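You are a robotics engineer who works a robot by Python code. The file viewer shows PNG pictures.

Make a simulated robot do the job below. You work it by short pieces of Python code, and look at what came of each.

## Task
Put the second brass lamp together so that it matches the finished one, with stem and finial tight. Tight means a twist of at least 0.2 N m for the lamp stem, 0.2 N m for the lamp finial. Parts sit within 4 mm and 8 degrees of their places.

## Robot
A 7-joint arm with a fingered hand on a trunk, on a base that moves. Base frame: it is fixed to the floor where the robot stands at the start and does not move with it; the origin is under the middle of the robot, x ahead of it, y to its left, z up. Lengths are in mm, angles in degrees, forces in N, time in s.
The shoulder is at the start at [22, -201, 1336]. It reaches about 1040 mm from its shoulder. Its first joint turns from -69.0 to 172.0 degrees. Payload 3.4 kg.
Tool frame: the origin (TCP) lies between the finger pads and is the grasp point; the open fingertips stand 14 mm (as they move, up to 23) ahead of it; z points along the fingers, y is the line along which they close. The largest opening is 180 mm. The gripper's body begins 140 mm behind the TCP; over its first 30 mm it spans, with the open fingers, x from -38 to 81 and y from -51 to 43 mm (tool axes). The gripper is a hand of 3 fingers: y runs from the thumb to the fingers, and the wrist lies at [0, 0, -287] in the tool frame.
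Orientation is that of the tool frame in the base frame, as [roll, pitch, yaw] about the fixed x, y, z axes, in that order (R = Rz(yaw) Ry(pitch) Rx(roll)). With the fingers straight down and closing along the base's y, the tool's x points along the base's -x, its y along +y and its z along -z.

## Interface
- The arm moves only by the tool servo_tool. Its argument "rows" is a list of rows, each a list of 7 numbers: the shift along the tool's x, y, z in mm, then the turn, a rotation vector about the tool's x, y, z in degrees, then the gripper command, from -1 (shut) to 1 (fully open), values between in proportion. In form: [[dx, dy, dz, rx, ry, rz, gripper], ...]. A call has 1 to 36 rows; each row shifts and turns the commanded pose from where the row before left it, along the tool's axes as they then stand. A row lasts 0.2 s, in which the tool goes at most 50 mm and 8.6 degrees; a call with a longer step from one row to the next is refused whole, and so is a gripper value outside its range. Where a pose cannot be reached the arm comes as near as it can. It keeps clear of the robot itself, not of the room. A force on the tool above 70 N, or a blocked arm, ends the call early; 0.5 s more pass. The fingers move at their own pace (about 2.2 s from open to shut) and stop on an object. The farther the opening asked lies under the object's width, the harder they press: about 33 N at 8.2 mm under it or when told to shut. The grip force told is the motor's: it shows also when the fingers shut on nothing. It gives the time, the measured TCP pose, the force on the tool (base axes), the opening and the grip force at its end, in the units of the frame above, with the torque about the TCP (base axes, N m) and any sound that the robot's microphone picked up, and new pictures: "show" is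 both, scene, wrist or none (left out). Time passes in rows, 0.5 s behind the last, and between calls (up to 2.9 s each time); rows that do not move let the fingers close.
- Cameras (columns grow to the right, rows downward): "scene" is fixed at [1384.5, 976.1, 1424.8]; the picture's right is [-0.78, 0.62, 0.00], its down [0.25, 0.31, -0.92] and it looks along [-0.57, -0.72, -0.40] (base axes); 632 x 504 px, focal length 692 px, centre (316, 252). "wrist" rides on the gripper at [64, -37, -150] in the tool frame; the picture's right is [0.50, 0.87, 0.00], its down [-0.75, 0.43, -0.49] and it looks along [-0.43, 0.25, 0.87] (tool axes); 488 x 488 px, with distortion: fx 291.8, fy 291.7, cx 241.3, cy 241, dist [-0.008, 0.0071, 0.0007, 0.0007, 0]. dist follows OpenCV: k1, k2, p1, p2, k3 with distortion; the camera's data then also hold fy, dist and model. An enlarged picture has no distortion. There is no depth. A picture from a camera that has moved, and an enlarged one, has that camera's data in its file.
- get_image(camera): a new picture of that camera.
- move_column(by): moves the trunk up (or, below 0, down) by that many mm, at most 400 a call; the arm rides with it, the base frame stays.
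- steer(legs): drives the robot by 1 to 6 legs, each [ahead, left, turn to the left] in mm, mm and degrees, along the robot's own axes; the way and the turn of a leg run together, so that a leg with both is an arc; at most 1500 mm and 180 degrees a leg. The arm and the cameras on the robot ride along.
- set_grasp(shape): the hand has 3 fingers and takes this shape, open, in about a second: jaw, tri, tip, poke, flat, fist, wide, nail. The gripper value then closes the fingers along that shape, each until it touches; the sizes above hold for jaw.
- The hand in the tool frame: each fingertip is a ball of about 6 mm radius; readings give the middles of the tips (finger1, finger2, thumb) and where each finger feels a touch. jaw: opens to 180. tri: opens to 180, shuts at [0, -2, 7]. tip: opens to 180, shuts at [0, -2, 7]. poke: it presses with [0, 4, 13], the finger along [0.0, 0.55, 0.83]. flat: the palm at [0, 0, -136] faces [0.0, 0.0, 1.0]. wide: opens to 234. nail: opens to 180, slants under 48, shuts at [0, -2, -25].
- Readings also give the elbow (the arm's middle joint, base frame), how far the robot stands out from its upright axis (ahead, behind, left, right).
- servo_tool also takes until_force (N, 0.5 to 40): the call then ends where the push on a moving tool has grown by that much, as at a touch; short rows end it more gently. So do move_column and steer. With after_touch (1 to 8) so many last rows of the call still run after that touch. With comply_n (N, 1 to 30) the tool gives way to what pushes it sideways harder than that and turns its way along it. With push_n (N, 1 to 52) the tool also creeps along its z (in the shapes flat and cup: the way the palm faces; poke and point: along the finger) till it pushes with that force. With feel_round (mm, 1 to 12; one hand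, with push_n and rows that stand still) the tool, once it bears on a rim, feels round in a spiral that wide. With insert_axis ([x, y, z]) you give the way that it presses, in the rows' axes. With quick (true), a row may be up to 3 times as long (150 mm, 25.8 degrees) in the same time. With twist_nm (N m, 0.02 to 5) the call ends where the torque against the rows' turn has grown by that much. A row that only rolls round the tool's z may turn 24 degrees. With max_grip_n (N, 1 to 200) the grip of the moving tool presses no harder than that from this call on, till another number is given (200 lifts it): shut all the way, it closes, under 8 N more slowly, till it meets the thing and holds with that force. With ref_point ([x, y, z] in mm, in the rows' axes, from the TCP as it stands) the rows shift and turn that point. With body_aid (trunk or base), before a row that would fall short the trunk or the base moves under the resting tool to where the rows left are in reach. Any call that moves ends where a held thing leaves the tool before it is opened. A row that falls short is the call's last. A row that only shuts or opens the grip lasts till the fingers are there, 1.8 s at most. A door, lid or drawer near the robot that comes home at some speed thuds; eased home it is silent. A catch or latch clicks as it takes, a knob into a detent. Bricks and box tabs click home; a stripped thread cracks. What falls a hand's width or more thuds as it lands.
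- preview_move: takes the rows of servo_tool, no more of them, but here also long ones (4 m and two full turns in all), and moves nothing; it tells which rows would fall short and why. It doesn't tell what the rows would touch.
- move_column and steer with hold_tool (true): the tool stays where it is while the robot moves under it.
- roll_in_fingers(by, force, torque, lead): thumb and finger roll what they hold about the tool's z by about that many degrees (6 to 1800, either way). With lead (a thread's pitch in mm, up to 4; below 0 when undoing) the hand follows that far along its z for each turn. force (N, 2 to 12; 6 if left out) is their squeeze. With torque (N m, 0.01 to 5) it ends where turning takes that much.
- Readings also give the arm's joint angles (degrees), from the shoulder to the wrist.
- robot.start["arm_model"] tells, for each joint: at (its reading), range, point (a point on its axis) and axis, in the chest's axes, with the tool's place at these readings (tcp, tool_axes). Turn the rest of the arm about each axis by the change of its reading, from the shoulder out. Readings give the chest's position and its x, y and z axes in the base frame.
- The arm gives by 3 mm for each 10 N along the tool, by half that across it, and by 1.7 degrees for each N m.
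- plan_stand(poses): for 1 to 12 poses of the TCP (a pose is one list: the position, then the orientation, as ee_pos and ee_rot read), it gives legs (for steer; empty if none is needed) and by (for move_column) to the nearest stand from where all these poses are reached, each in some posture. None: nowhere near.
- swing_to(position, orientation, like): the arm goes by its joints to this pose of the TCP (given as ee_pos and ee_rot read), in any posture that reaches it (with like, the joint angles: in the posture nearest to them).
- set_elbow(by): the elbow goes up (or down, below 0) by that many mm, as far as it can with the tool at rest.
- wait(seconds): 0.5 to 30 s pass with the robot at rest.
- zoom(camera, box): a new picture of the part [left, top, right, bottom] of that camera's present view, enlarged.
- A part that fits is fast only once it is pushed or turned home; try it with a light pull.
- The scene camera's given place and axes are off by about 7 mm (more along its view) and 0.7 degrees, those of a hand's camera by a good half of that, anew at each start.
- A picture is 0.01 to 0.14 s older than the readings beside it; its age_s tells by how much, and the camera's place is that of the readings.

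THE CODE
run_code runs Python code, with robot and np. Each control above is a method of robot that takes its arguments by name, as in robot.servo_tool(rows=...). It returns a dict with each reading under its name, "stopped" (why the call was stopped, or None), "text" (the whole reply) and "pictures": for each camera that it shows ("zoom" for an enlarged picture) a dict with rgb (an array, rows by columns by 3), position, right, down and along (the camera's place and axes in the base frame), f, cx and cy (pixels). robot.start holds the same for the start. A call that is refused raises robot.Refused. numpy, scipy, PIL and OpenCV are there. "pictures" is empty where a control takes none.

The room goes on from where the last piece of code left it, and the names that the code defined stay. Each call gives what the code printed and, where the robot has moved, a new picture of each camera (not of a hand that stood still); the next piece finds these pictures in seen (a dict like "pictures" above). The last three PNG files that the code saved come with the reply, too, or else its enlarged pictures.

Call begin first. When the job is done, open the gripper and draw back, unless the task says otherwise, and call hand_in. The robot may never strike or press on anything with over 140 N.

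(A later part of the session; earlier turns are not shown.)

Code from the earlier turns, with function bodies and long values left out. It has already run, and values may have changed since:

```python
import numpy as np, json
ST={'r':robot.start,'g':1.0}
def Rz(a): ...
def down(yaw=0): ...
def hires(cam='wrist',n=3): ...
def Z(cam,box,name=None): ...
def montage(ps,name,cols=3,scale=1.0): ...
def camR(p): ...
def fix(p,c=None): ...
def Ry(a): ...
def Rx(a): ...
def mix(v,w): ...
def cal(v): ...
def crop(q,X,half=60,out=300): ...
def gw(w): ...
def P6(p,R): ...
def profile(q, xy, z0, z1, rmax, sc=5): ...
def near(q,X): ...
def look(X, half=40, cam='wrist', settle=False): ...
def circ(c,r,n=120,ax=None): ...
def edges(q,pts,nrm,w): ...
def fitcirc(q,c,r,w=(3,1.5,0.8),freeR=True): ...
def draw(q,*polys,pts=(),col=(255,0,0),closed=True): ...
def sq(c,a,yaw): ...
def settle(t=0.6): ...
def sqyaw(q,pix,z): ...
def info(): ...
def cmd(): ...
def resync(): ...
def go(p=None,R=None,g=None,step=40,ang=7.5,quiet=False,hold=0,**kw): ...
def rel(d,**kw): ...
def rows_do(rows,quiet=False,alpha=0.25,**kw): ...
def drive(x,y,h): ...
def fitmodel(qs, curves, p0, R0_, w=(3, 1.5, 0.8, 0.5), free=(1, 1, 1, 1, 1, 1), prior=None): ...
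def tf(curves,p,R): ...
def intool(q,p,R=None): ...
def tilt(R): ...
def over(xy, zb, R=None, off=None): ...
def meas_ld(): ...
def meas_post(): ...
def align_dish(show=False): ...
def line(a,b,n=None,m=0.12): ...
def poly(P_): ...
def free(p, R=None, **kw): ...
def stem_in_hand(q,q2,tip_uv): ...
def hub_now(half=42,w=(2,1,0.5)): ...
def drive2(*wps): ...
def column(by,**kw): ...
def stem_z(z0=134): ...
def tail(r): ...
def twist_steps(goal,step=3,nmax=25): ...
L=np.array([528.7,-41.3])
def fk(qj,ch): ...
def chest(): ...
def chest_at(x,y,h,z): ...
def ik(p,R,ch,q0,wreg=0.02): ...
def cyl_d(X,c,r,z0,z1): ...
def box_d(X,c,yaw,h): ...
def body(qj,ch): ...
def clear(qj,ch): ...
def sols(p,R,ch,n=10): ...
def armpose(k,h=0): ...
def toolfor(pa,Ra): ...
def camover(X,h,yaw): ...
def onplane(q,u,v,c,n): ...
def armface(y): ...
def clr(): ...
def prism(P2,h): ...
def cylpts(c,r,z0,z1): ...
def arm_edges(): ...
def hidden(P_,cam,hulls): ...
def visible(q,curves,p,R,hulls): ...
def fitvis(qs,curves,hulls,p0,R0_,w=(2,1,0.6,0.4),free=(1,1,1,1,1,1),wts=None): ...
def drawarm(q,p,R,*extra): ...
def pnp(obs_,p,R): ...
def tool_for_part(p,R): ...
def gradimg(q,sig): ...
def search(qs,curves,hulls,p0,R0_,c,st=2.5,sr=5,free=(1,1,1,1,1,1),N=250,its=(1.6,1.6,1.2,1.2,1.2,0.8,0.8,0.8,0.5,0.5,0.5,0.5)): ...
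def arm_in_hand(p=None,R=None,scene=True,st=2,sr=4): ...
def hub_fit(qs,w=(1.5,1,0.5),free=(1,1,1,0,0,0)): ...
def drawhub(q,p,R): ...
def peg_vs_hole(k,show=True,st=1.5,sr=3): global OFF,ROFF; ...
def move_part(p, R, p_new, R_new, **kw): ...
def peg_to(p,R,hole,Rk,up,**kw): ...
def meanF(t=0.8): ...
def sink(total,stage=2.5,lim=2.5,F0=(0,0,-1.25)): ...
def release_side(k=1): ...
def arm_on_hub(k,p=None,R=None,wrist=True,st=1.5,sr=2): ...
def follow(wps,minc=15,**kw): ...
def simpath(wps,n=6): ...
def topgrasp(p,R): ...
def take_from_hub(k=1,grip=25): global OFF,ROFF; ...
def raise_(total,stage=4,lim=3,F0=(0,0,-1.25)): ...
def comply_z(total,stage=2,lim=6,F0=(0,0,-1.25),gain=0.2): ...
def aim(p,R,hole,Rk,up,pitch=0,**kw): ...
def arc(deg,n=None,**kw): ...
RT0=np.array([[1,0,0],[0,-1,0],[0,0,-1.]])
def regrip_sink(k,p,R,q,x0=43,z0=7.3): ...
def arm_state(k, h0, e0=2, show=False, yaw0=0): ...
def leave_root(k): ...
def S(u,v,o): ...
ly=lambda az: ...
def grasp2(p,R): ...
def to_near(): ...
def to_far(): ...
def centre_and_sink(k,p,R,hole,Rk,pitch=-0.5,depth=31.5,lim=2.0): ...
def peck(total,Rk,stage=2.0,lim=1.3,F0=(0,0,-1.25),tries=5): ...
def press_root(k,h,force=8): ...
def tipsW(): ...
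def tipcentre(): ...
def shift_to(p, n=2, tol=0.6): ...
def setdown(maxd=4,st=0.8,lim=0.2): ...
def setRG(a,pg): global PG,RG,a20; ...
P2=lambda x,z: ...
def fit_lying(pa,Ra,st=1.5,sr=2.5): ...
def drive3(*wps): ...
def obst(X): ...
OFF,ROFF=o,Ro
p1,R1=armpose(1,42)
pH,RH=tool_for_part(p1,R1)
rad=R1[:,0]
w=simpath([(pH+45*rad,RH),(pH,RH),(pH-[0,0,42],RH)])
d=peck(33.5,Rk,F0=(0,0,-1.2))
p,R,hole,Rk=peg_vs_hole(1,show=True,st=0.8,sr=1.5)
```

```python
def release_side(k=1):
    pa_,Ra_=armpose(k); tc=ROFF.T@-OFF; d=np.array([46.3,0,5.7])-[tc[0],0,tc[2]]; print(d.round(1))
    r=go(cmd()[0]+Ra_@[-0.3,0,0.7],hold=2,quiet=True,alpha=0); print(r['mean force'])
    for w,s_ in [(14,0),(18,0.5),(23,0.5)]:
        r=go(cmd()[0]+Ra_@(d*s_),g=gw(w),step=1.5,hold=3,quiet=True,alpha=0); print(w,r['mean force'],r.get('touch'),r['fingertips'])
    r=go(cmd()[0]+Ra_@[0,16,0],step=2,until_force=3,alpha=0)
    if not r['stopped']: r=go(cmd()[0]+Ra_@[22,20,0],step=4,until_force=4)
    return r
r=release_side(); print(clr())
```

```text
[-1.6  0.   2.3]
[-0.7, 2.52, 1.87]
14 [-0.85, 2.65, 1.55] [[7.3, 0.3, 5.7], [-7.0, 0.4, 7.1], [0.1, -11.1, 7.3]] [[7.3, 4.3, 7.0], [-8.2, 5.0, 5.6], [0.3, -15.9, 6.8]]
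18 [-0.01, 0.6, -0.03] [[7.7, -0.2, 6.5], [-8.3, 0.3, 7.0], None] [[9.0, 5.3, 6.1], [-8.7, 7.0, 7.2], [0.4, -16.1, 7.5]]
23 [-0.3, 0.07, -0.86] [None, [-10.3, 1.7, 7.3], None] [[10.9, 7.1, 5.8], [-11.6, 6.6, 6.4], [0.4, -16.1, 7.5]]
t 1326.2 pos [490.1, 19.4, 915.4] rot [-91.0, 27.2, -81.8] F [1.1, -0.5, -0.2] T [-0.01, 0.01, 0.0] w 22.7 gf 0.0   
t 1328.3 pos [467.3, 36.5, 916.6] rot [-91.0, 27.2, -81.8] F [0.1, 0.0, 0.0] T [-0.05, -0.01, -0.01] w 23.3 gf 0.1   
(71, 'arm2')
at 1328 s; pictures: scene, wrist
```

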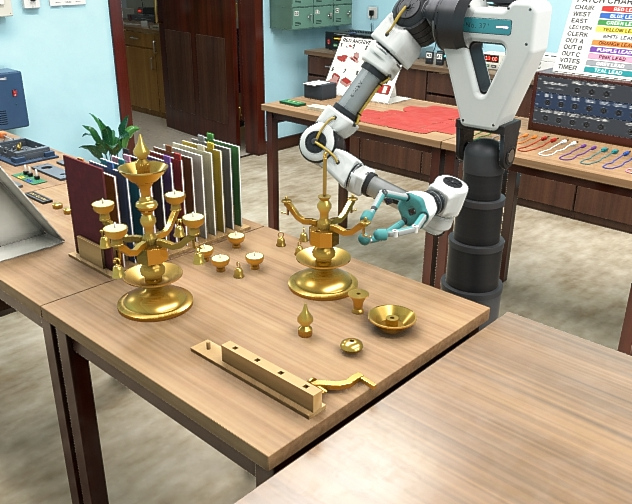

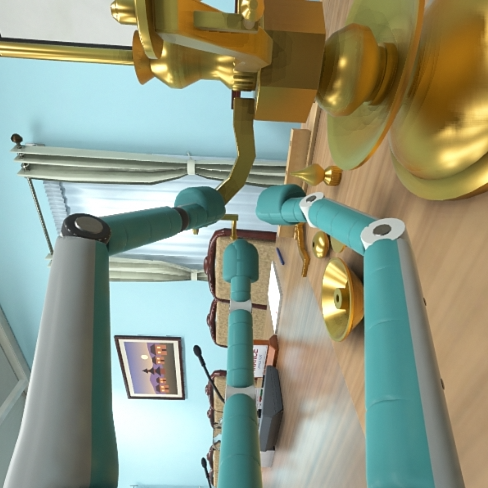

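```python
ARMS_IN=[1,2,3]
Rs=cmd()[1]
ok=follow([([430,50,940],Rs),([440,100,1020],Rs),([510,150,1030],down(102))])
if ok:
    ok=follow([([510,150,1040],down(20)),([505,120,1040],down(-78.2))])
PT0=np.array([41,-4.5,14.]); 
def topg(k,h=0,x=41,z=7):
    p,R=armpose(k,h); return p+R@[x,-4.5,z+7],R@RT0
wps=[topg(1,60),topg(1,0),topg(1,45)]
for a in (-30,-60,-90):
    p_,R_=topg(1,45); D=Rz(a); c=np.array([*L,0]); wps.append((c+D@(p_-c),D@R_))
wps.append(topg(0,0))
w=simpath(wps)
```

```text
sim end [  74.    8.  -67.   98.   75. -112.  -98.] ik err 0.5 worst (75, 'arm2')
t 1335.8 pos [510.3, 150.2, 1029.0] rot [-179.9, 0.0, -77.8] F [-0.8, -0.8, 0.0] T [0.0, 0.01, 0.0] w 23.3 gf 0.1   
[82.3, 10.4, -75.6, 98.3, 82.9, -103.9, -95.5] (140, 'lamp')
sim end [  76.   13.  -67.  104.   79. -112.   84.] ik err 0.0 worst (125, 'lamp')
t 1343.7 pos [505.6, 120.6, 1039.3] rot [179.7, 0.1, 101.9] F [-0.3, -0.3, 0.5] T [-0.02, 0.01, 0.04] w 23.3 gf 0.1   
[87.2, 15.7, -79.3, 103.7, 88.2, -100.5, 86.4] (156, 'lamp')
sim end [ 75.  35. -80. 103.  77. -94. 156.] ik err 0.0 worst (2, 'lamp')
at 1344 s; pictures: scene, wrist
```

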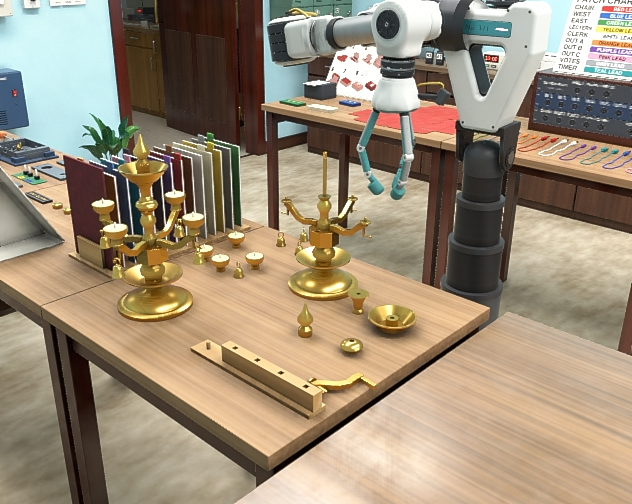

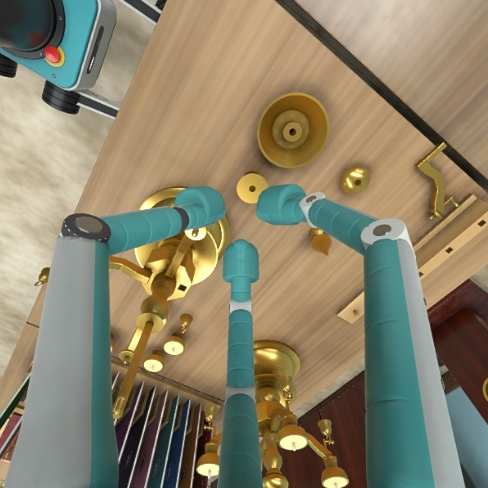

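```python
ARMS_IN=[2,3]
pg,Rg=topg(1,0,x=40); p1,R1=armpose(1)
r=free(pg+R1@[25,0,100],Rg,g=gw(26),step=10,max_grip_n=200)
r=free(pg+R1@[0,0,50],Rg,step=6,until_force=4); print(clr())
r=go(pg+R1@[0,0,22],step=4,until_force=3.5,hold=2); settle()
p,R,h_,e_,qs=arm_state(1,0,e0=1,show=True); o,Ro=intool(qs[0],p,R)
print('tcp in arm frame',(Ro.T@-o).round(1),'tips',((np.array(ST['r']['fingertips'])-o)@Ro).round(1))
```

```text
t 1346.4 pos [515.0, 44.7, 1024.6] rot [179.7, 0.1, 101.9] F [0.2, -0.6, 0.1] T [-0.01, 0.0, -0.03] w 25.9 gf 0.1   
t 1349.8 pos [520.0, 19.4, 974.4] rot [179.8, 0.0, 101.9] F [0.1, 0.0, 0.4] T [0.0, -0.03, -0.02] w 25.9 gf 0.1   
(40, 'lamp')
t 1351.7 pos [520.0, 21.6, 946.9] rot [179.8, 0.0, 101.9] F [0.0, 0.2, -0.2] T [0.02, -0.02, -0.03] w 25.9 gf 0.0   
  arm [ 1.1 -0.   0.8] [-0.   0.7  1.9] (471, 555)
tcp in arm frame [39.3 -6.1 35.3] tips [[ 56.1 -16.9  29.2]
 [ 22.2 -15.1  27.4]
 [ 40.4  12.9  29.1]]
at 1352 s; pictures: scene, wrist, z1.png
```

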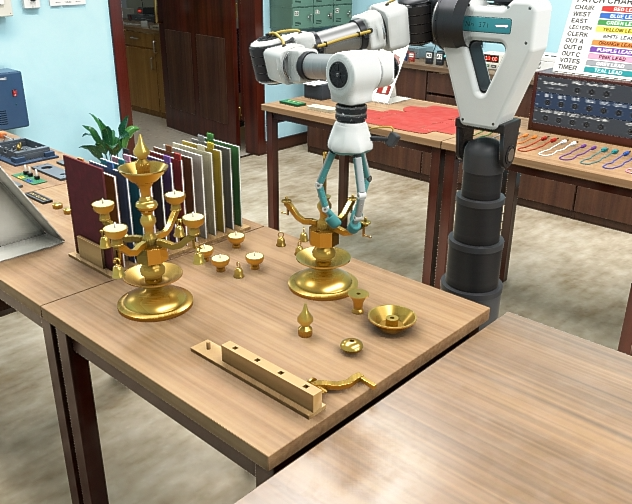

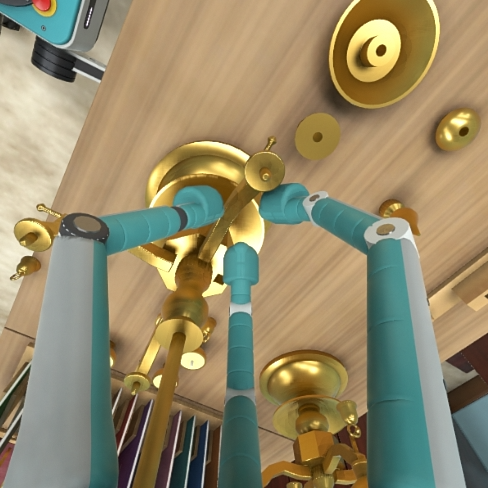

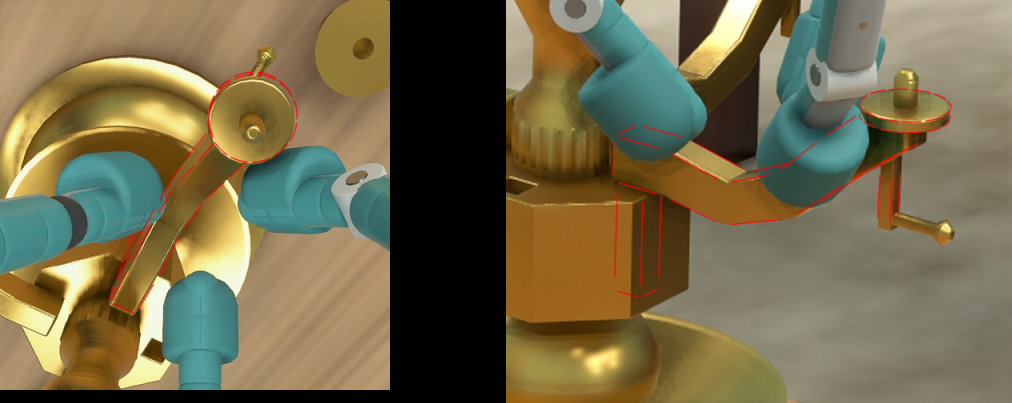

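```python
tc=Ro.T@-o
go(cmd()[0]+R@[40-tc[0],-4.5-tc[1],0],Rz(1.3)@cmd()[1],alpha=0,quiet=True,hold=1)
r=rel([0,0,14-tc[2]],step=2,until_force=3.2,alpha=0,hold=2)
if not r['stopped']:
    for w in (21,17,13):
        r=go(g=gw(w),hold=3,alpha=0,quiet=True,max_grip_n=14); print(w,r['width'],r['grasp_force'],r['fingertips'],r.get('touch'),r['mean force'])
    p,R,h_,e_,qs=arm_state(1,0,e0=1,show=True,yaw0=1); o,Ro=intool(qs[0],p,R)
    print('tcp in arm frame',(Ro.T@-o).round(1),'tips',((np.array(ST['r']['fingertips'])-o)@Ro).round(1))
```

```text
t 1355.6 pos [516.7, 23.5, 926.3] rot [179.9, -0.1, 103.1] F [-0.2, 0.0, 0.2] T [-0.04, -0.01, 0.03] w 25.9 gf 0.0   
21 20.2 0.1 [[15.0, 7.8, 8.8], [-15.6, 8.8, 7.6], [0.1, -16.5, 7.3]] None [0.09, 0.08, -0.07]
17 17.3 0.1 [[13.5, 7.2, 6.9], [-12.9, 7.1, 7.2], [0.1, -14.6, 7.3]] None [0.05, -0.12, 0.1]
13 14.3 4.0 [[5.5, 5.4, 6.1], [-6.8, 5.4, 6.1], [0.3, -13.7, 7.5]] [[5.6, 0.8, 5.8], [-7.0, 1.4, 5.8], [0.4, -9.0, 7.1]] [-0.02, -0.15, -0.01]
  arm [1.1 0.4 0.6] [-0.4  0.9  1.9] (372, 443)
tcp in arm frame [41.7 -4.2 14.9] tips [[47.3 -9.7  8.9]
 [35.  -9.5  8.6]
 [42.3  9.5  7.5]]
at 1360 s; pictures: scene, wrist, z1.png
```

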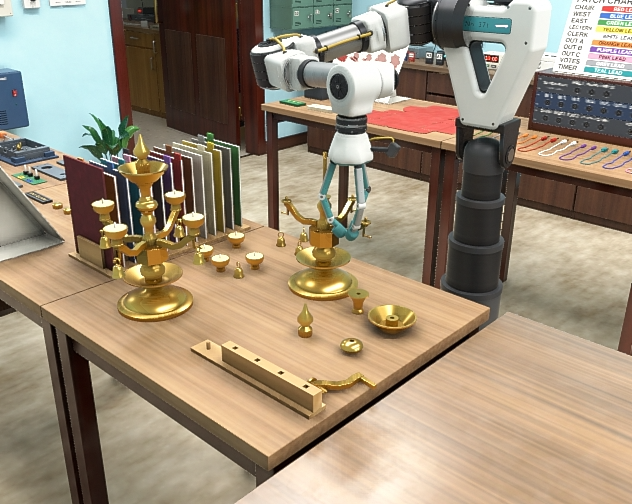

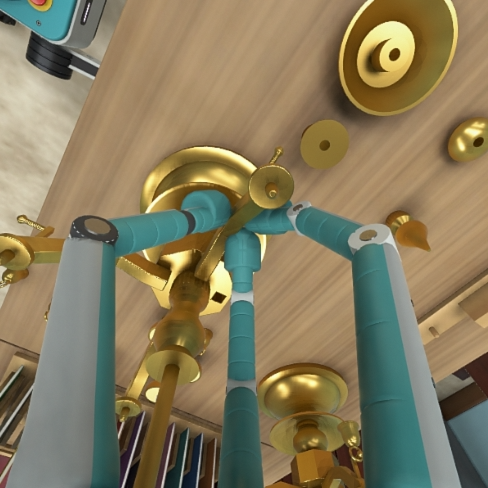

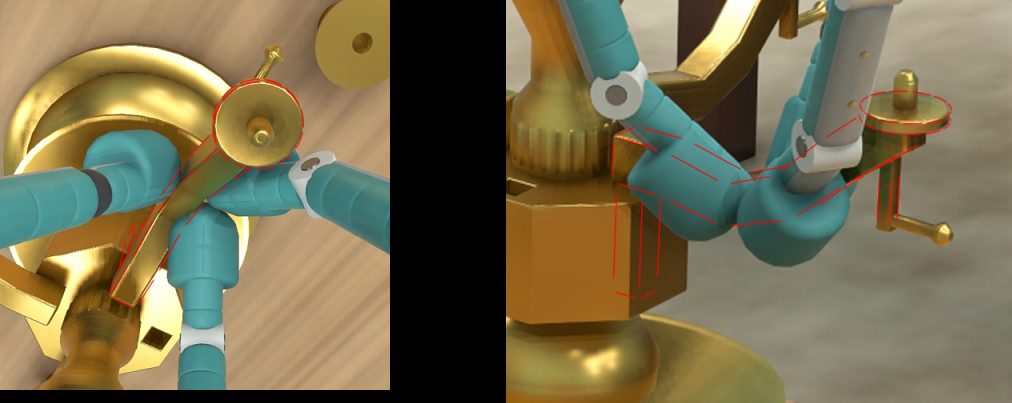

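```python
go(g=gw(18),hold=2,alpha=0,quiet=True); rel(R@[-1,0,-1.6],alpha=0,quiet=True,hold=2)
for w in (13,9):
    r=go(g=gw(w),hold=3,alpha=0,quiet=True,max_grip_n=14); print(w,r['width'],r['grasp_force'],r['fingertips'],r.get('touch'),r['mean force'])
p,R,h_,e_,qs=arm_state(1,0,e0=1,show=False,yaw0=1); o,Ro=intool(qs[0],p,R)
print('tcp in arm frame',(Ro.T@-o).round(1),'tips',((np.array(ST['r']['fingertips'])-o)@Ro).round(1))
ok=comply_z(12,stage=2,lim=4,F0=(0,0,-1.2))
p,R,h_,e_,qs=arm_state(1,11,e0=1,show=True,yaw0=1); o,Ro=intool(qs[0],p,R)
print('tcp in arm frame',(Ro.T@-o).round(1),'tips',((np.array(ST['r']['fingertips'])-o)@Ro).round(1))
```

```text
13 14.6 5.5 [[4.5, 4.5, 6.0], [-5.7, 5.6, 4.1], [0.5, -13.2, 6.7]] [[4.0, 1.0, 6.0], [-4.2, 0.9, 4.9], [0.3, -10.9, 6.2]] [0.55, 0.23, 0.06]
9 14.2 14.1 [[3.6, 3.9, 5.4], [-4.5, 4.3, 6.0], [-0.4, -13.0, 5.7]] [[2.8, 0.8, 5.2], [-3.4, 2.4, 4.3], [-0.3, -10.1, 6.3]] [0.74, -0.1, 0.27]
  arm [ 1.2 -0.   0.9] [-0.3  0.6  3.1] (368, 430)
tcp in arm frame [39.6 -4.8 11.9] tips [[43.2 -8.8  6.5]
 [35.1 -8.9  5.9]
 [39.7  8.2  6.3]]
2 [ 0.3 -0.5  0.1] 925.9; 4 [ 1.2  0.1 -1.7] 927.8; 6 [ 1.3  0.7 -4.5] 928.1; LIMIT
  arm [-0.4  1.1  5.9] [-0.5  1.4  2.3] (342, 401)
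tcp in arm frame [40.7 -5.8 11.4] tips [[44.6 -8.7  5.7]
 [36.2 -8.3  5.4]
 [41.1  8.3  5.2]]
at 1368 s; pictures: scene, wrist, z1.png
```

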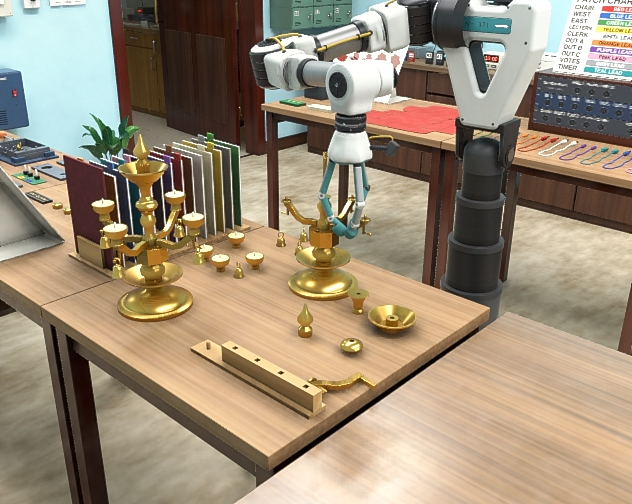

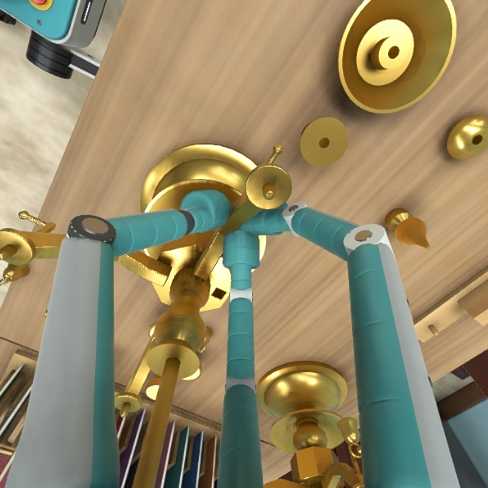

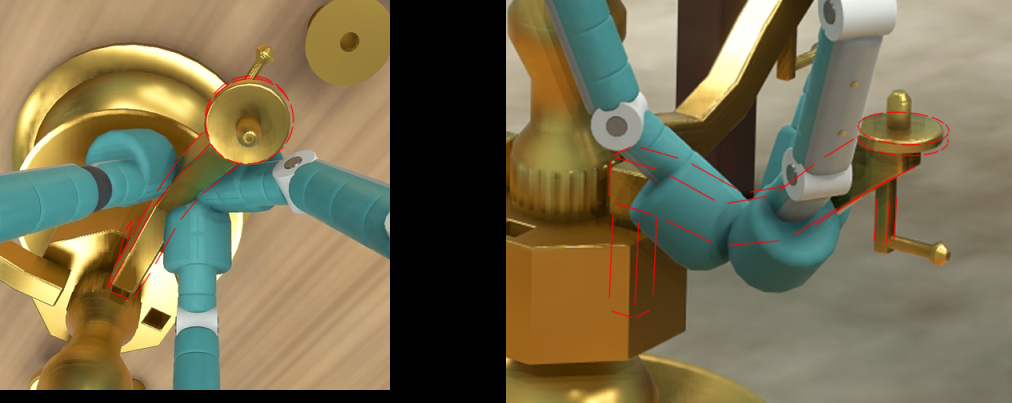

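```python
def FA(Rk,t=1.2,F0=(0,0,-1.2)): return Rk.T@(meanF(t)-F0)
r=rel([0,0,-4],step=1.3,alpha=0,quiet=True,hold=2); print(FA(R1).round(2))
# untwist about the peg
pc,Rc=cmd(); D=Rz(-1.8); go(p1+D@(pc-p1),D@Rc,alpha=0,quiet=True,hold=2); print(FA(R1).round(2))
p,R,h_,e_,qs=arm_state(1,1,e0=0,show=True,yaw0=1); o,Ro=intool(qs[0],p,R)
print('tcp in arm frame',(Ro.T@-o).round(1),'tips',((np.array(ST['r']['fingertips'])-o)@Ro).round(1))
```

```text
[-0.46 -1.42  1.01]
[ 0.11 -0.52  0.49]
  arm [1.1 0.1 2.4] [-0.3  0.6  2.4] (352, 447)
tcp in arm frame [39.5 -6.3 12.1] tips [[44.7 -9.2  7.2]
 [34.9 -8.7  6.1]
 [40.4  8.6  6.1]]
at 1372 s; pictures: scene, wrist, z1.png
```

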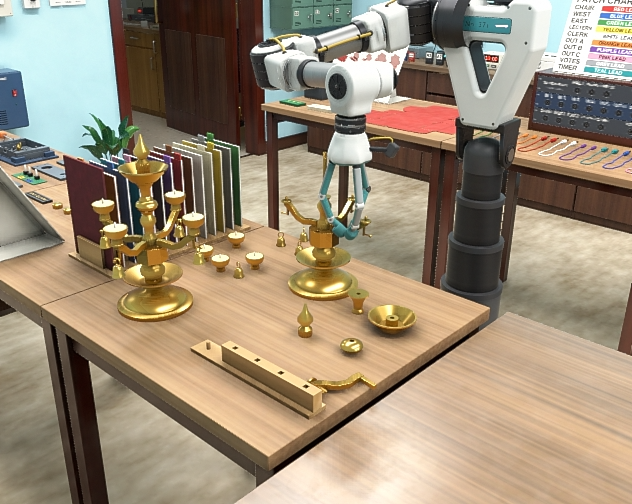

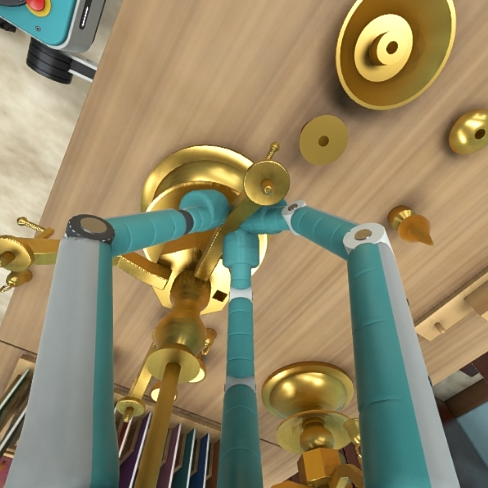

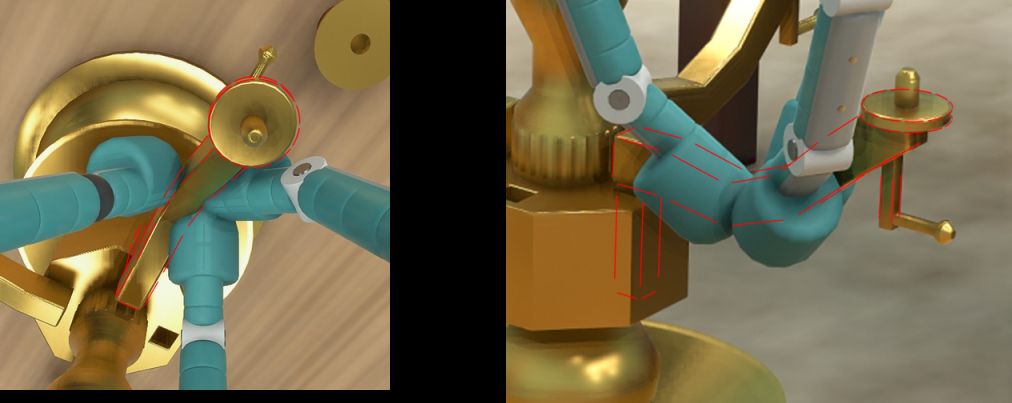

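```python
pc,Rc=cmd(); D=Rz(-2.0); go(p1+D@(pc-p1),D@Rc,alpha=0,quiet=True,hold=2); print(FA(R1).round(2))
def unpeck(total,Rk,stage=1.5,lim=1.3,F0=(0,0,-1.2),tries=6):
    done=0; n=0
    while done<total-0.01:
        s_=min(stage,total-done); r=rel([0,0,s_],step=0.8,alpha=0,quiet=True,hold=5); done+=s_
        F=Rk.T@(np.array(r['mean force'])-F0); print(round(done,1),F.round(1),end='; ')
        if np.linalg.norm(F)>lim:
            if n>=tries: print('END'); return done
            n+=1; rel([0,0,-2],step=1,alpha=0,quiet=True,hold=1); done-=2
            d=np.array([np.clip(F[0]*0.5,-0.5,0.5) if abs(F[0])>0.3 else 0,np.clip(F[1]*0.6,-0.6,0.6) if abs(F[1])>0.3 else 0,0])
            go(cmd()[0]+Rk@d,alpha=0,quiet=True,hold=1); print('shift',d[:2].round(2),end='; ')
    print(); return done
d=unpeck(12,R1,tries=3)
p,R,h_,e_,qs=arm_state(1,d+1,e0=0,show=True,yaw0=1); o,Ro=intool(qs[0],p,R)
print('tcp in arm frame',(Ro.T@-o).round(1),'tips',((np.array(ST['r']['fingertips'])-o)@Ro).round(1))
```

```text
[ 0.39 -0.24  0.15]
1.5 [-0.1 -0.2 -0.7]; 3.0 [-0.3  0.1 -0.4]; 4.5 [-0.8 -0.3 -0.2]; 6.0 [-0.2 -0.4 -0. ]; 7.5 [-0.8  0.  -0.4]; 9.0 [-1.3 -0.3 -0.4]; shift [-0.5  0. ]; 8.5 [-0.3 -0.5 -0.1]; 10.0 [ 0.3  0.2 -1.5]; shift [0 0]; 9.5 [ 0.4 -0.2 -0.4]; 11.0 [ 0.6  0.  -2.3]; shift [0.28 0.  ]; 10.5 [-0.4 -0.  -1. ]; 12.0 [-0.3 -0.2 -1.3]; END
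  arm [ 0.2  0.5 11.2] [-0.1 -1.4  1.2] (381, 454)
tcp in arm frame [40.2 -6.5 13. ] tips [[45.1 -9.5  8. ]
 [35.3 -8.8  7.2]
 [41.1  8.4  7. ]]
at 1396 s; pictures: scene, wrist, z1.png
```

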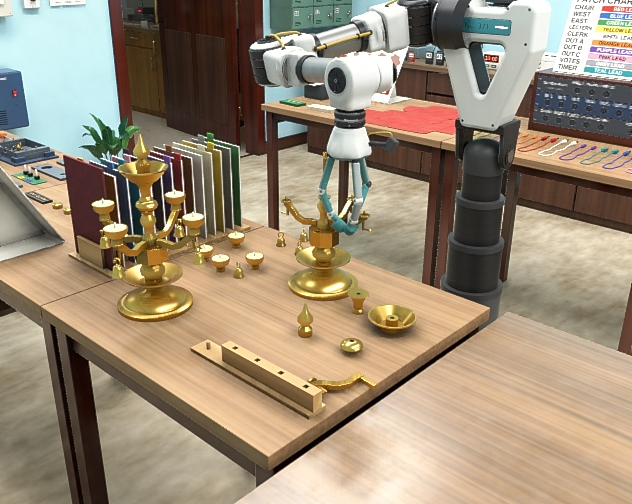

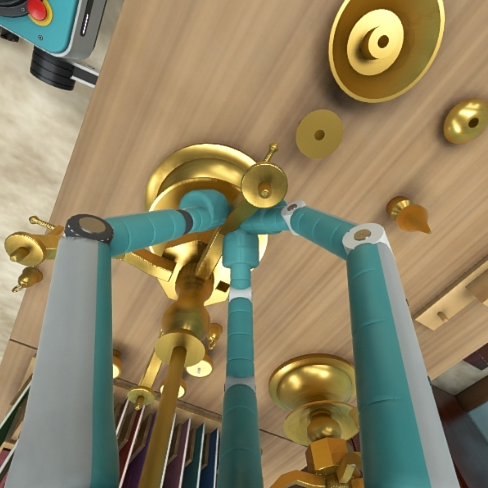

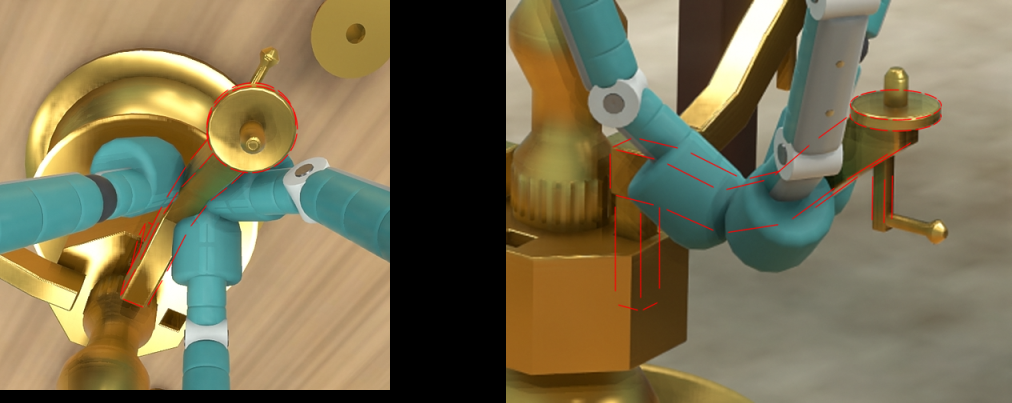

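```python
def pitch_about(pt,Rk,deg):
    pc,Rc=cmd(); D=Rk@Ry(deg)@Rk.T; return go(pt+D@(pc-pt),D@Rc,alpha=0,quiet=True,hold=2,step=1,ang=1)
pitch_about(p1+[0,0,-9],R1,2.0); print(FA(R1).round(2))
d=unpeck(12,R1,tries=3)
p,R,h_,e_,qs=arm_state(1,h_+d,e0=0,show=True,yaw0=1); o,Ro=intool(qs[0],p,R)
print('tcp in arm frame',(Ro.T@-o).round(1),'tips',((np.array(ST['r']['fingertips'])-o)@Ro).round(1))
```

```text
[-0.41 -0.29  0.56]
1.5 [ 0.  -0.3 -0.1]; 3.0 [-1.3 -0.2 -0.7]; shift [-0.5  0. ]; 2.5 [0.2 0.3 0.6]; 4.0 [-0.6 -0.5 -0.6]; 5.5 [-0.6 -0.4 -0.5]; 7.0 [ 0.2 -0.3 -0.4]; 8.5 [-0.5 -0.3 -0.3]; 10.0 [-0.5 -0.1 -0.4]; 11.5 [ 0.  -0.3 -0.6]; 12.0 [-0.6 -0.1 -0.8]; 
  arm [ 1.   0.8 22.7] [ 0.1  1.  -0.5] (363, 435)
tcp in arm frame [39.9 -6.4 12.9] tips [[43.2 -7.9  8.1]
 [35.1 -8.9  7. ]
 [40.5  8.4  6.7]]
at 1414 s; pictures: scene, wrist, z1.png
```

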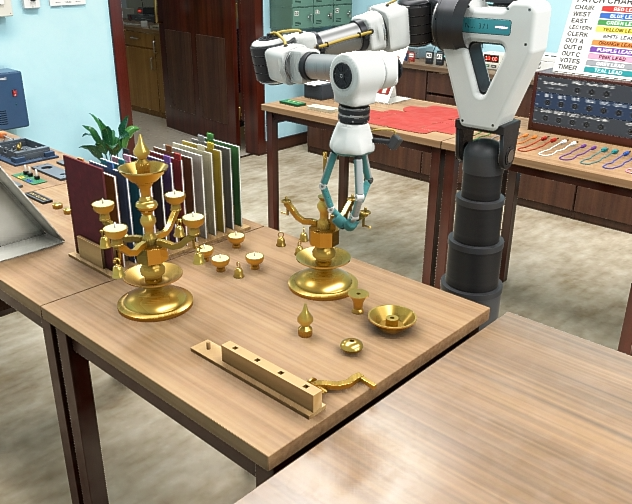

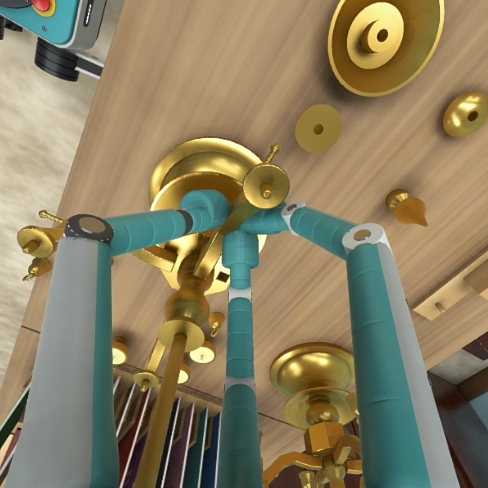

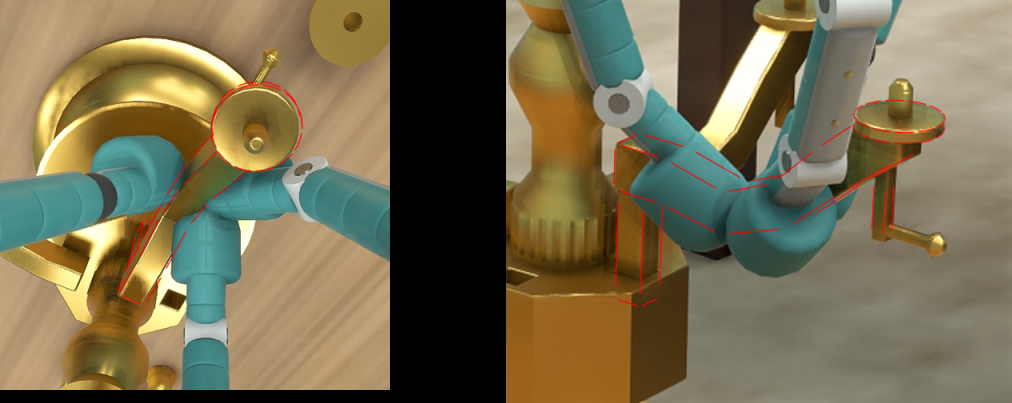

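```python
d=unpeck(15,R1,stage=2.5,tries=3)
if d>14:
    r=go(cmd()[0]+R1@[6,0,2],step=2,alpha=0,until_force=3.5)
    p,R,o,Ro,qs=arm_in_hand(p1+R1@[7,0.8,39.7],R1@Ry(1),st=1.5,sr=2); OFF,ROFF=o,Ro
    print((R1.T@(p-p1)).round(1))
    r=arc(-90,until_force=4); settle(); info()
    p,R,hole,Rk=peg_vs_hole(0)
```

```text
2.5 [-0.1  0.  -0.2]; 5.0 [-0.2 -0.4  0.1]; 7.5 [ 0.1 -0.  -0. ]; 10.0 [ 0.  -0.2 -0.1]; 12.5 [ 0.3 -0.1  0.1]; 15.0 [-0.   0.  -0.5]; 
t 1427.1 pos [520.9, 29.1, 963.5] rot [179.9, 2.0, 99.4] F [0.1, 0.1, -0.9] T [-0.02, 0.02, 0.0] w 15.0 gf 13.6   
in hand [39.6 -6.4 12.5] rot vs nominal [-25.1 112.8 111.9] world [  0.6   1.1 101.2] (663, 762)
[ 8.4  0.7 40.2]
every row is in reach
t 1432.2 pos [595.2, -32.2, 964.2] rot [-179.9, 2.4, 9.5] F [0.9, 0.1, -1.6] T [-0.04, 0.02, 0.0] w 15.0 gf 14.6   
tips [[4.3, 1.9, 5.2], [-5.2, 2.3, 4.1], [0.2, -14.9, 6.1]] touch [[3.3, -1.3, 4.5], [-3.2, -0.6, 5.4], [0.3, -11.6, 5.3]] w 15.0 gf 13.8 J [77.9, 32.4, -77.3, 100.7, 82.0, -98.4, 158.0] elbow [429.1, -351.0, 1215.4]
in hand [40.3 -6.3 12.2] rot vs nominal [-25.5 112.2 112.1] world [ 0.3  1.5 10.9] (717, 783)
hub [-0.3   0.04 -0.24] (493, 522) tip-hole (radial,tang,up) [ 4.02  2.49 11.25] rot err [ 0.3  1.5 -0.9]
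at 1433 s; pictures: scene, wrist, z1.png
```

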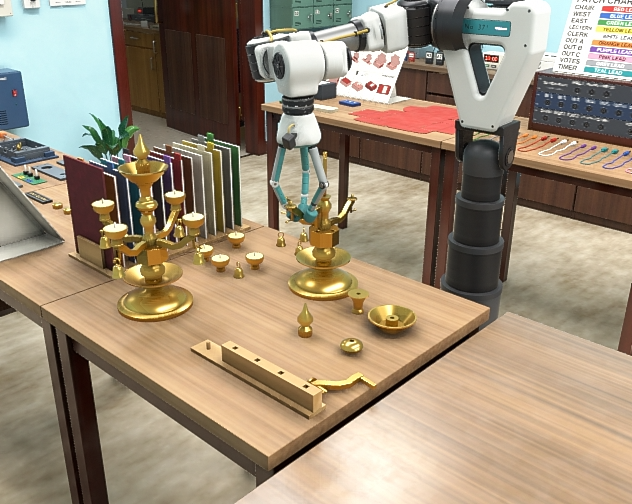

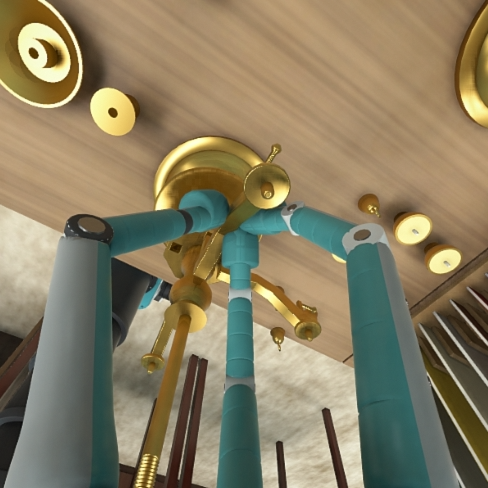

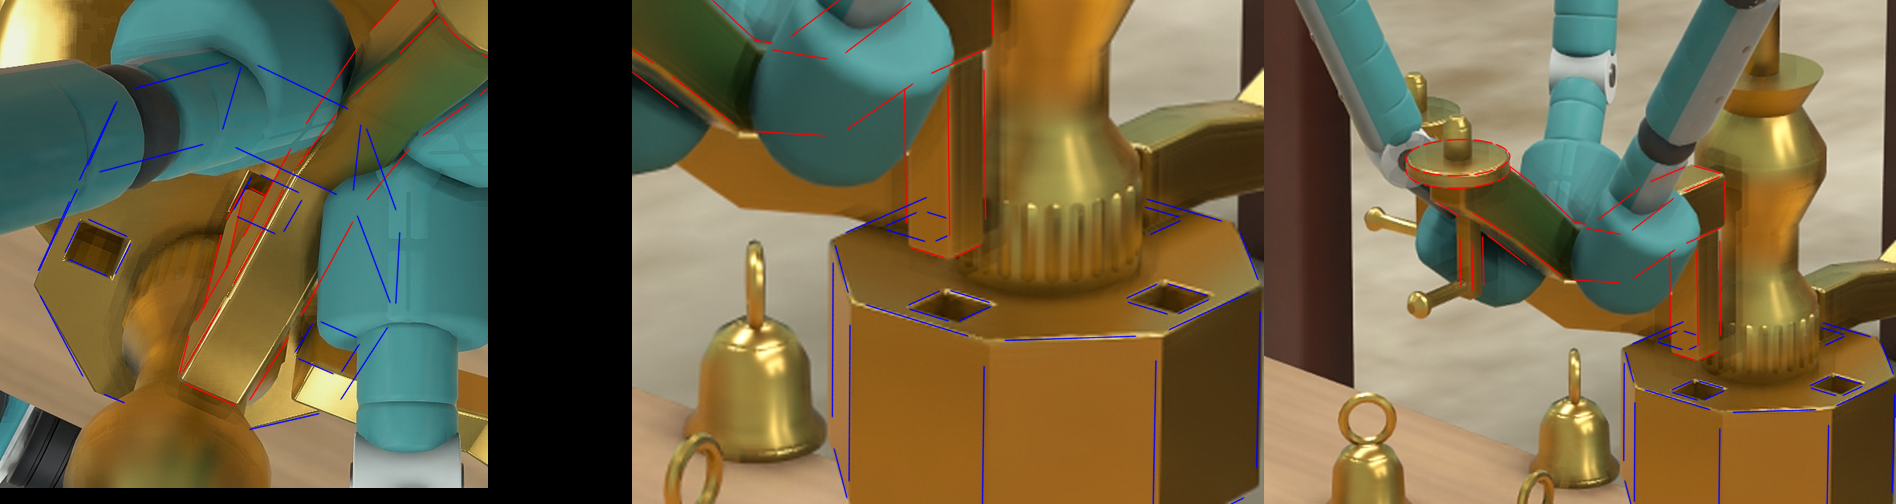

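```python
aim(p,R,hole+0.5*Rk[:,0],Rk,6,pitch=-0.7,until_force=4); settle(); p,R,hole,Rk=peg_vs_hole(0,show=False,st=0.8,sr=1.5)
aim(p,R,hole+0.5*Rk[:,0],Rk,3,pitch=-0.7); settle(); p,R,hole,Rk=peg_vs_hole(0,show=True,st=0.8,sr=1.5); print(meanF())
```

```text
in hand [40.3 -6.4 11.8] rot vs nominal [-25.5 112.1 112.2] world [-0. -1. 12.] (712, 790)
hub [-0.43 -0.26 -0.42] (492, 534) tip-hole (radial,tang,up) [ 0.5  -0.06  5.73] rot err [-0.  -1.   0.2]
in hand [40.8 -6.2 13.5] rot vs nominal [-26.1 111.7 112.4] world [-0.6 -0.4 11.4] (708, 792)
hub [-0.83 -0.48 -0.41] (475, 502) tip-hole (radial,tang,up) [ 0.7  -0.15  2.54] rot err [-0.6 -0.4 -0.5]
[-0.15 -0.02 -1.4 ]
at 1437 s; pictures: scene, wrist, z1.png
```

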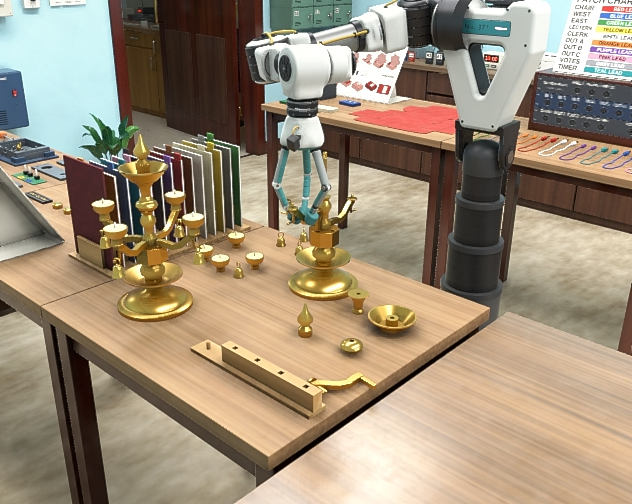

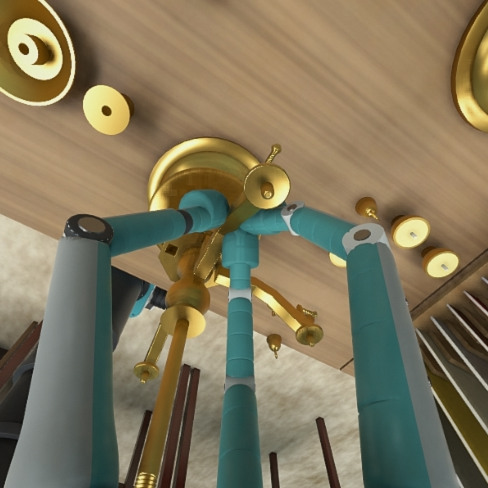

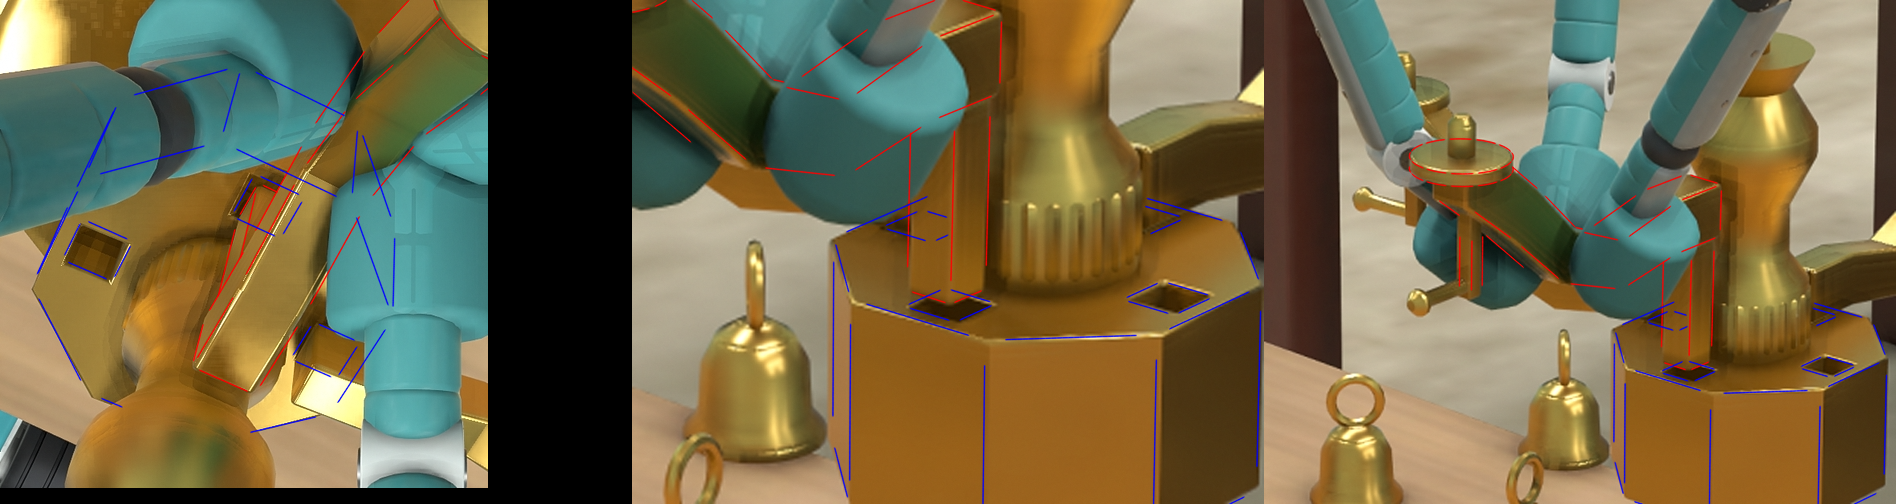

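```python
rel(Rk@[-0.2,0.15,0],quiet=True,alpha=0,hold=1)
d=peck(33.5,Rk,F0=(0,0,-1.2)); print(d,clr()); info()
p,R,h_,e_,qs=arm_state(0,max(0,32.5-d),e0=0,show=True); o,Ro=intool(qs[0],p,R)
print('tcp in arm frame',(Ro.T@-o).round(1),'tips',((np.array(ST['r']['fingertips'])-o)@Ro).round(1),FA(Rk))
```

```text
2.0 [-0.2 -0.1  0.1]; 4.0 [0.4 0.  0. ]; 6.0 [1.2 0.5 0.6]; shift [0.45 0.23]; 5.5 [-0.2  0.  -0.1]; 7.5 [0.8 0.5 0.7]; 9.5 [0.5 0.3 0.6]; 11.5 [1.2 0.1 0.4]; 13.5 [0.6 0.1 0.4]; 15.5 [0.2 0.3 0.6]; 17.5 [1.2 0.7 1.7]; shift [0.45 0.33]; 17.0 [ 0.7 -0.1  1.8]; shift [0.45 0.  ]; 16.5 [-0.  -0.1  1. ]; 18.5 [-0.   0.3  1.7]; shift [0 0]; 18.0 [ 0.4 -0.2  0.6]; 20.0 [-0.1  0.3  2. ]; shift [0 0]; 19.5 [-0.8  1.1  1.5]; END
19.5 (9, 'lamp')
tips [[3.9, 2.5, 5.4], [-4.6, 1.3, 4.4], [0.2, -14.9, 6.1]] touch [[3.0, -1.5, 4.7], [-3.9, -0.9, 5.3], [1.1, -11.7, 5.3]] w 15.2 gf 14.4 J [75.1, 33.4, -78.3, 103.0, 77.7, -96.2, 158.3] elbow [424.0, -358.1, 1200.8]
  arm [ 1.8  0.3 15.5] [0.  1.3 0. ] (340, 447)
tcp in arm frame [40.1 -6.5 11.8] tips [[44.1 -9.2  6.5]
 [35.6 -7.7  7.3]
 [40.9  8.3  5.6]] [-0.41218841  1.44533758  2.        ]
at 1467 s; pictures: scene, wrist, z1.png
```

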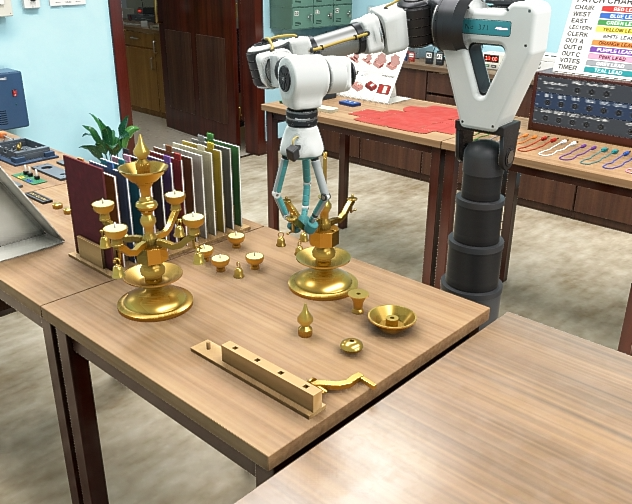

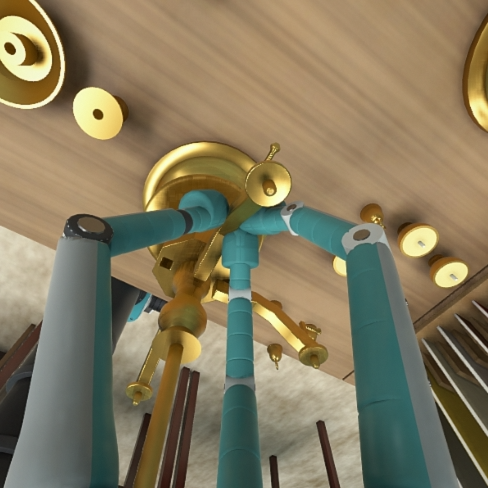

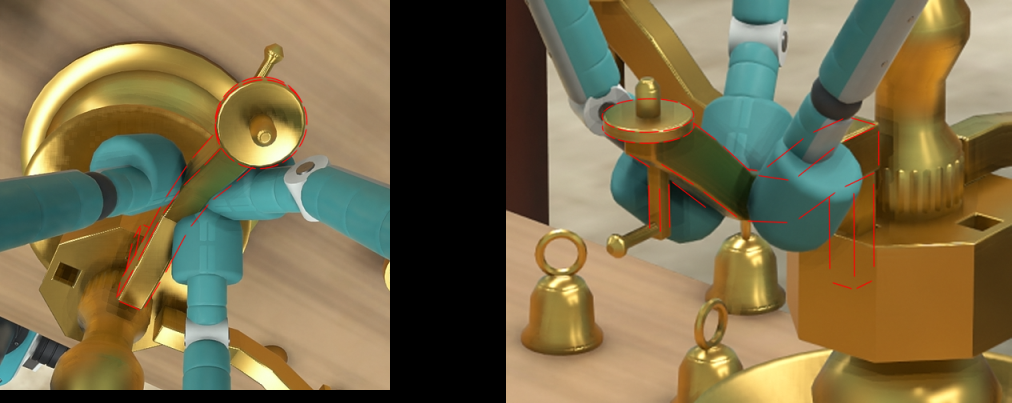

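```python
rel([0,0,2],step=1,alpha=0,quiet=True,hold=1); print(FA(Rk).round(2))
pitch_about(hole+[0,0,-7],Rk,-2.2); rel(Rk@[0,0.3,0],alpha=0,quiet=True,hold=1); print(FA(Rk).round(2))
d=peck(18.5,Rk,F0=(0,0,-1.2)); print(d,clr()); info()
p,R,h_,e_,qs=arm_state(0,max(0,17.5-d),e0=0,show=True); o,Ro=intool(qs[0],p,R)
print('tcp in arm frame',(Ro.T@-o).round(1),'tips',((np.array(ST['r']['fingertips'])-o)@Ro).round(1),FA(Rk))
```

```text
[-0.93 -0.06 -0.67]
[-0.83 -0.04 -0.58]
2.0 [-0.1 -0.3  0. ]; 4.0 [-0.4 -0.1 -0.1]; 6.0 [-0.1 -0.4  0.2]; 8.0 [-0.5 -0.3 -0.3]; 10.0 [-0.5  0.2  1. ]; 12.0 [ 0.6 -0.2  0.3]; 14.0 [-0.1 -0.2 -0.1]; 16.0 [-0.9  0.3  2. ]; END
16.0 (-3, 'lamp')
tips [[5.3, 2.3, 5.1], [-4.6, 1.3, 4.4], [0.2, -14.9, 6.1]] touch [[2.5, -1.8, 5.3], [-3.7, -1.2, 6.6], [0.5, -12.2, 5.5]] w 14.8 gf 13.9 J [73.7, 34.4, -79.7, 105.1, 74.2, -93.6, 159.3] elbow [420.5, -363.4, 1195.3]
  arm [2.  1.6 3.1] [-0.4  0.6  0.1] (391, 439)
tcp in arm frame [39.2 -6.6 11.1] tips [[44.7 -9.   6.3]
 [34.8 -7.7  6.5]
 [40.1  8.4  5.1]] [-0.76419618  0.49739742  1.53      ]
at 1484 s; pictures: scene, wrist, z1.png
```

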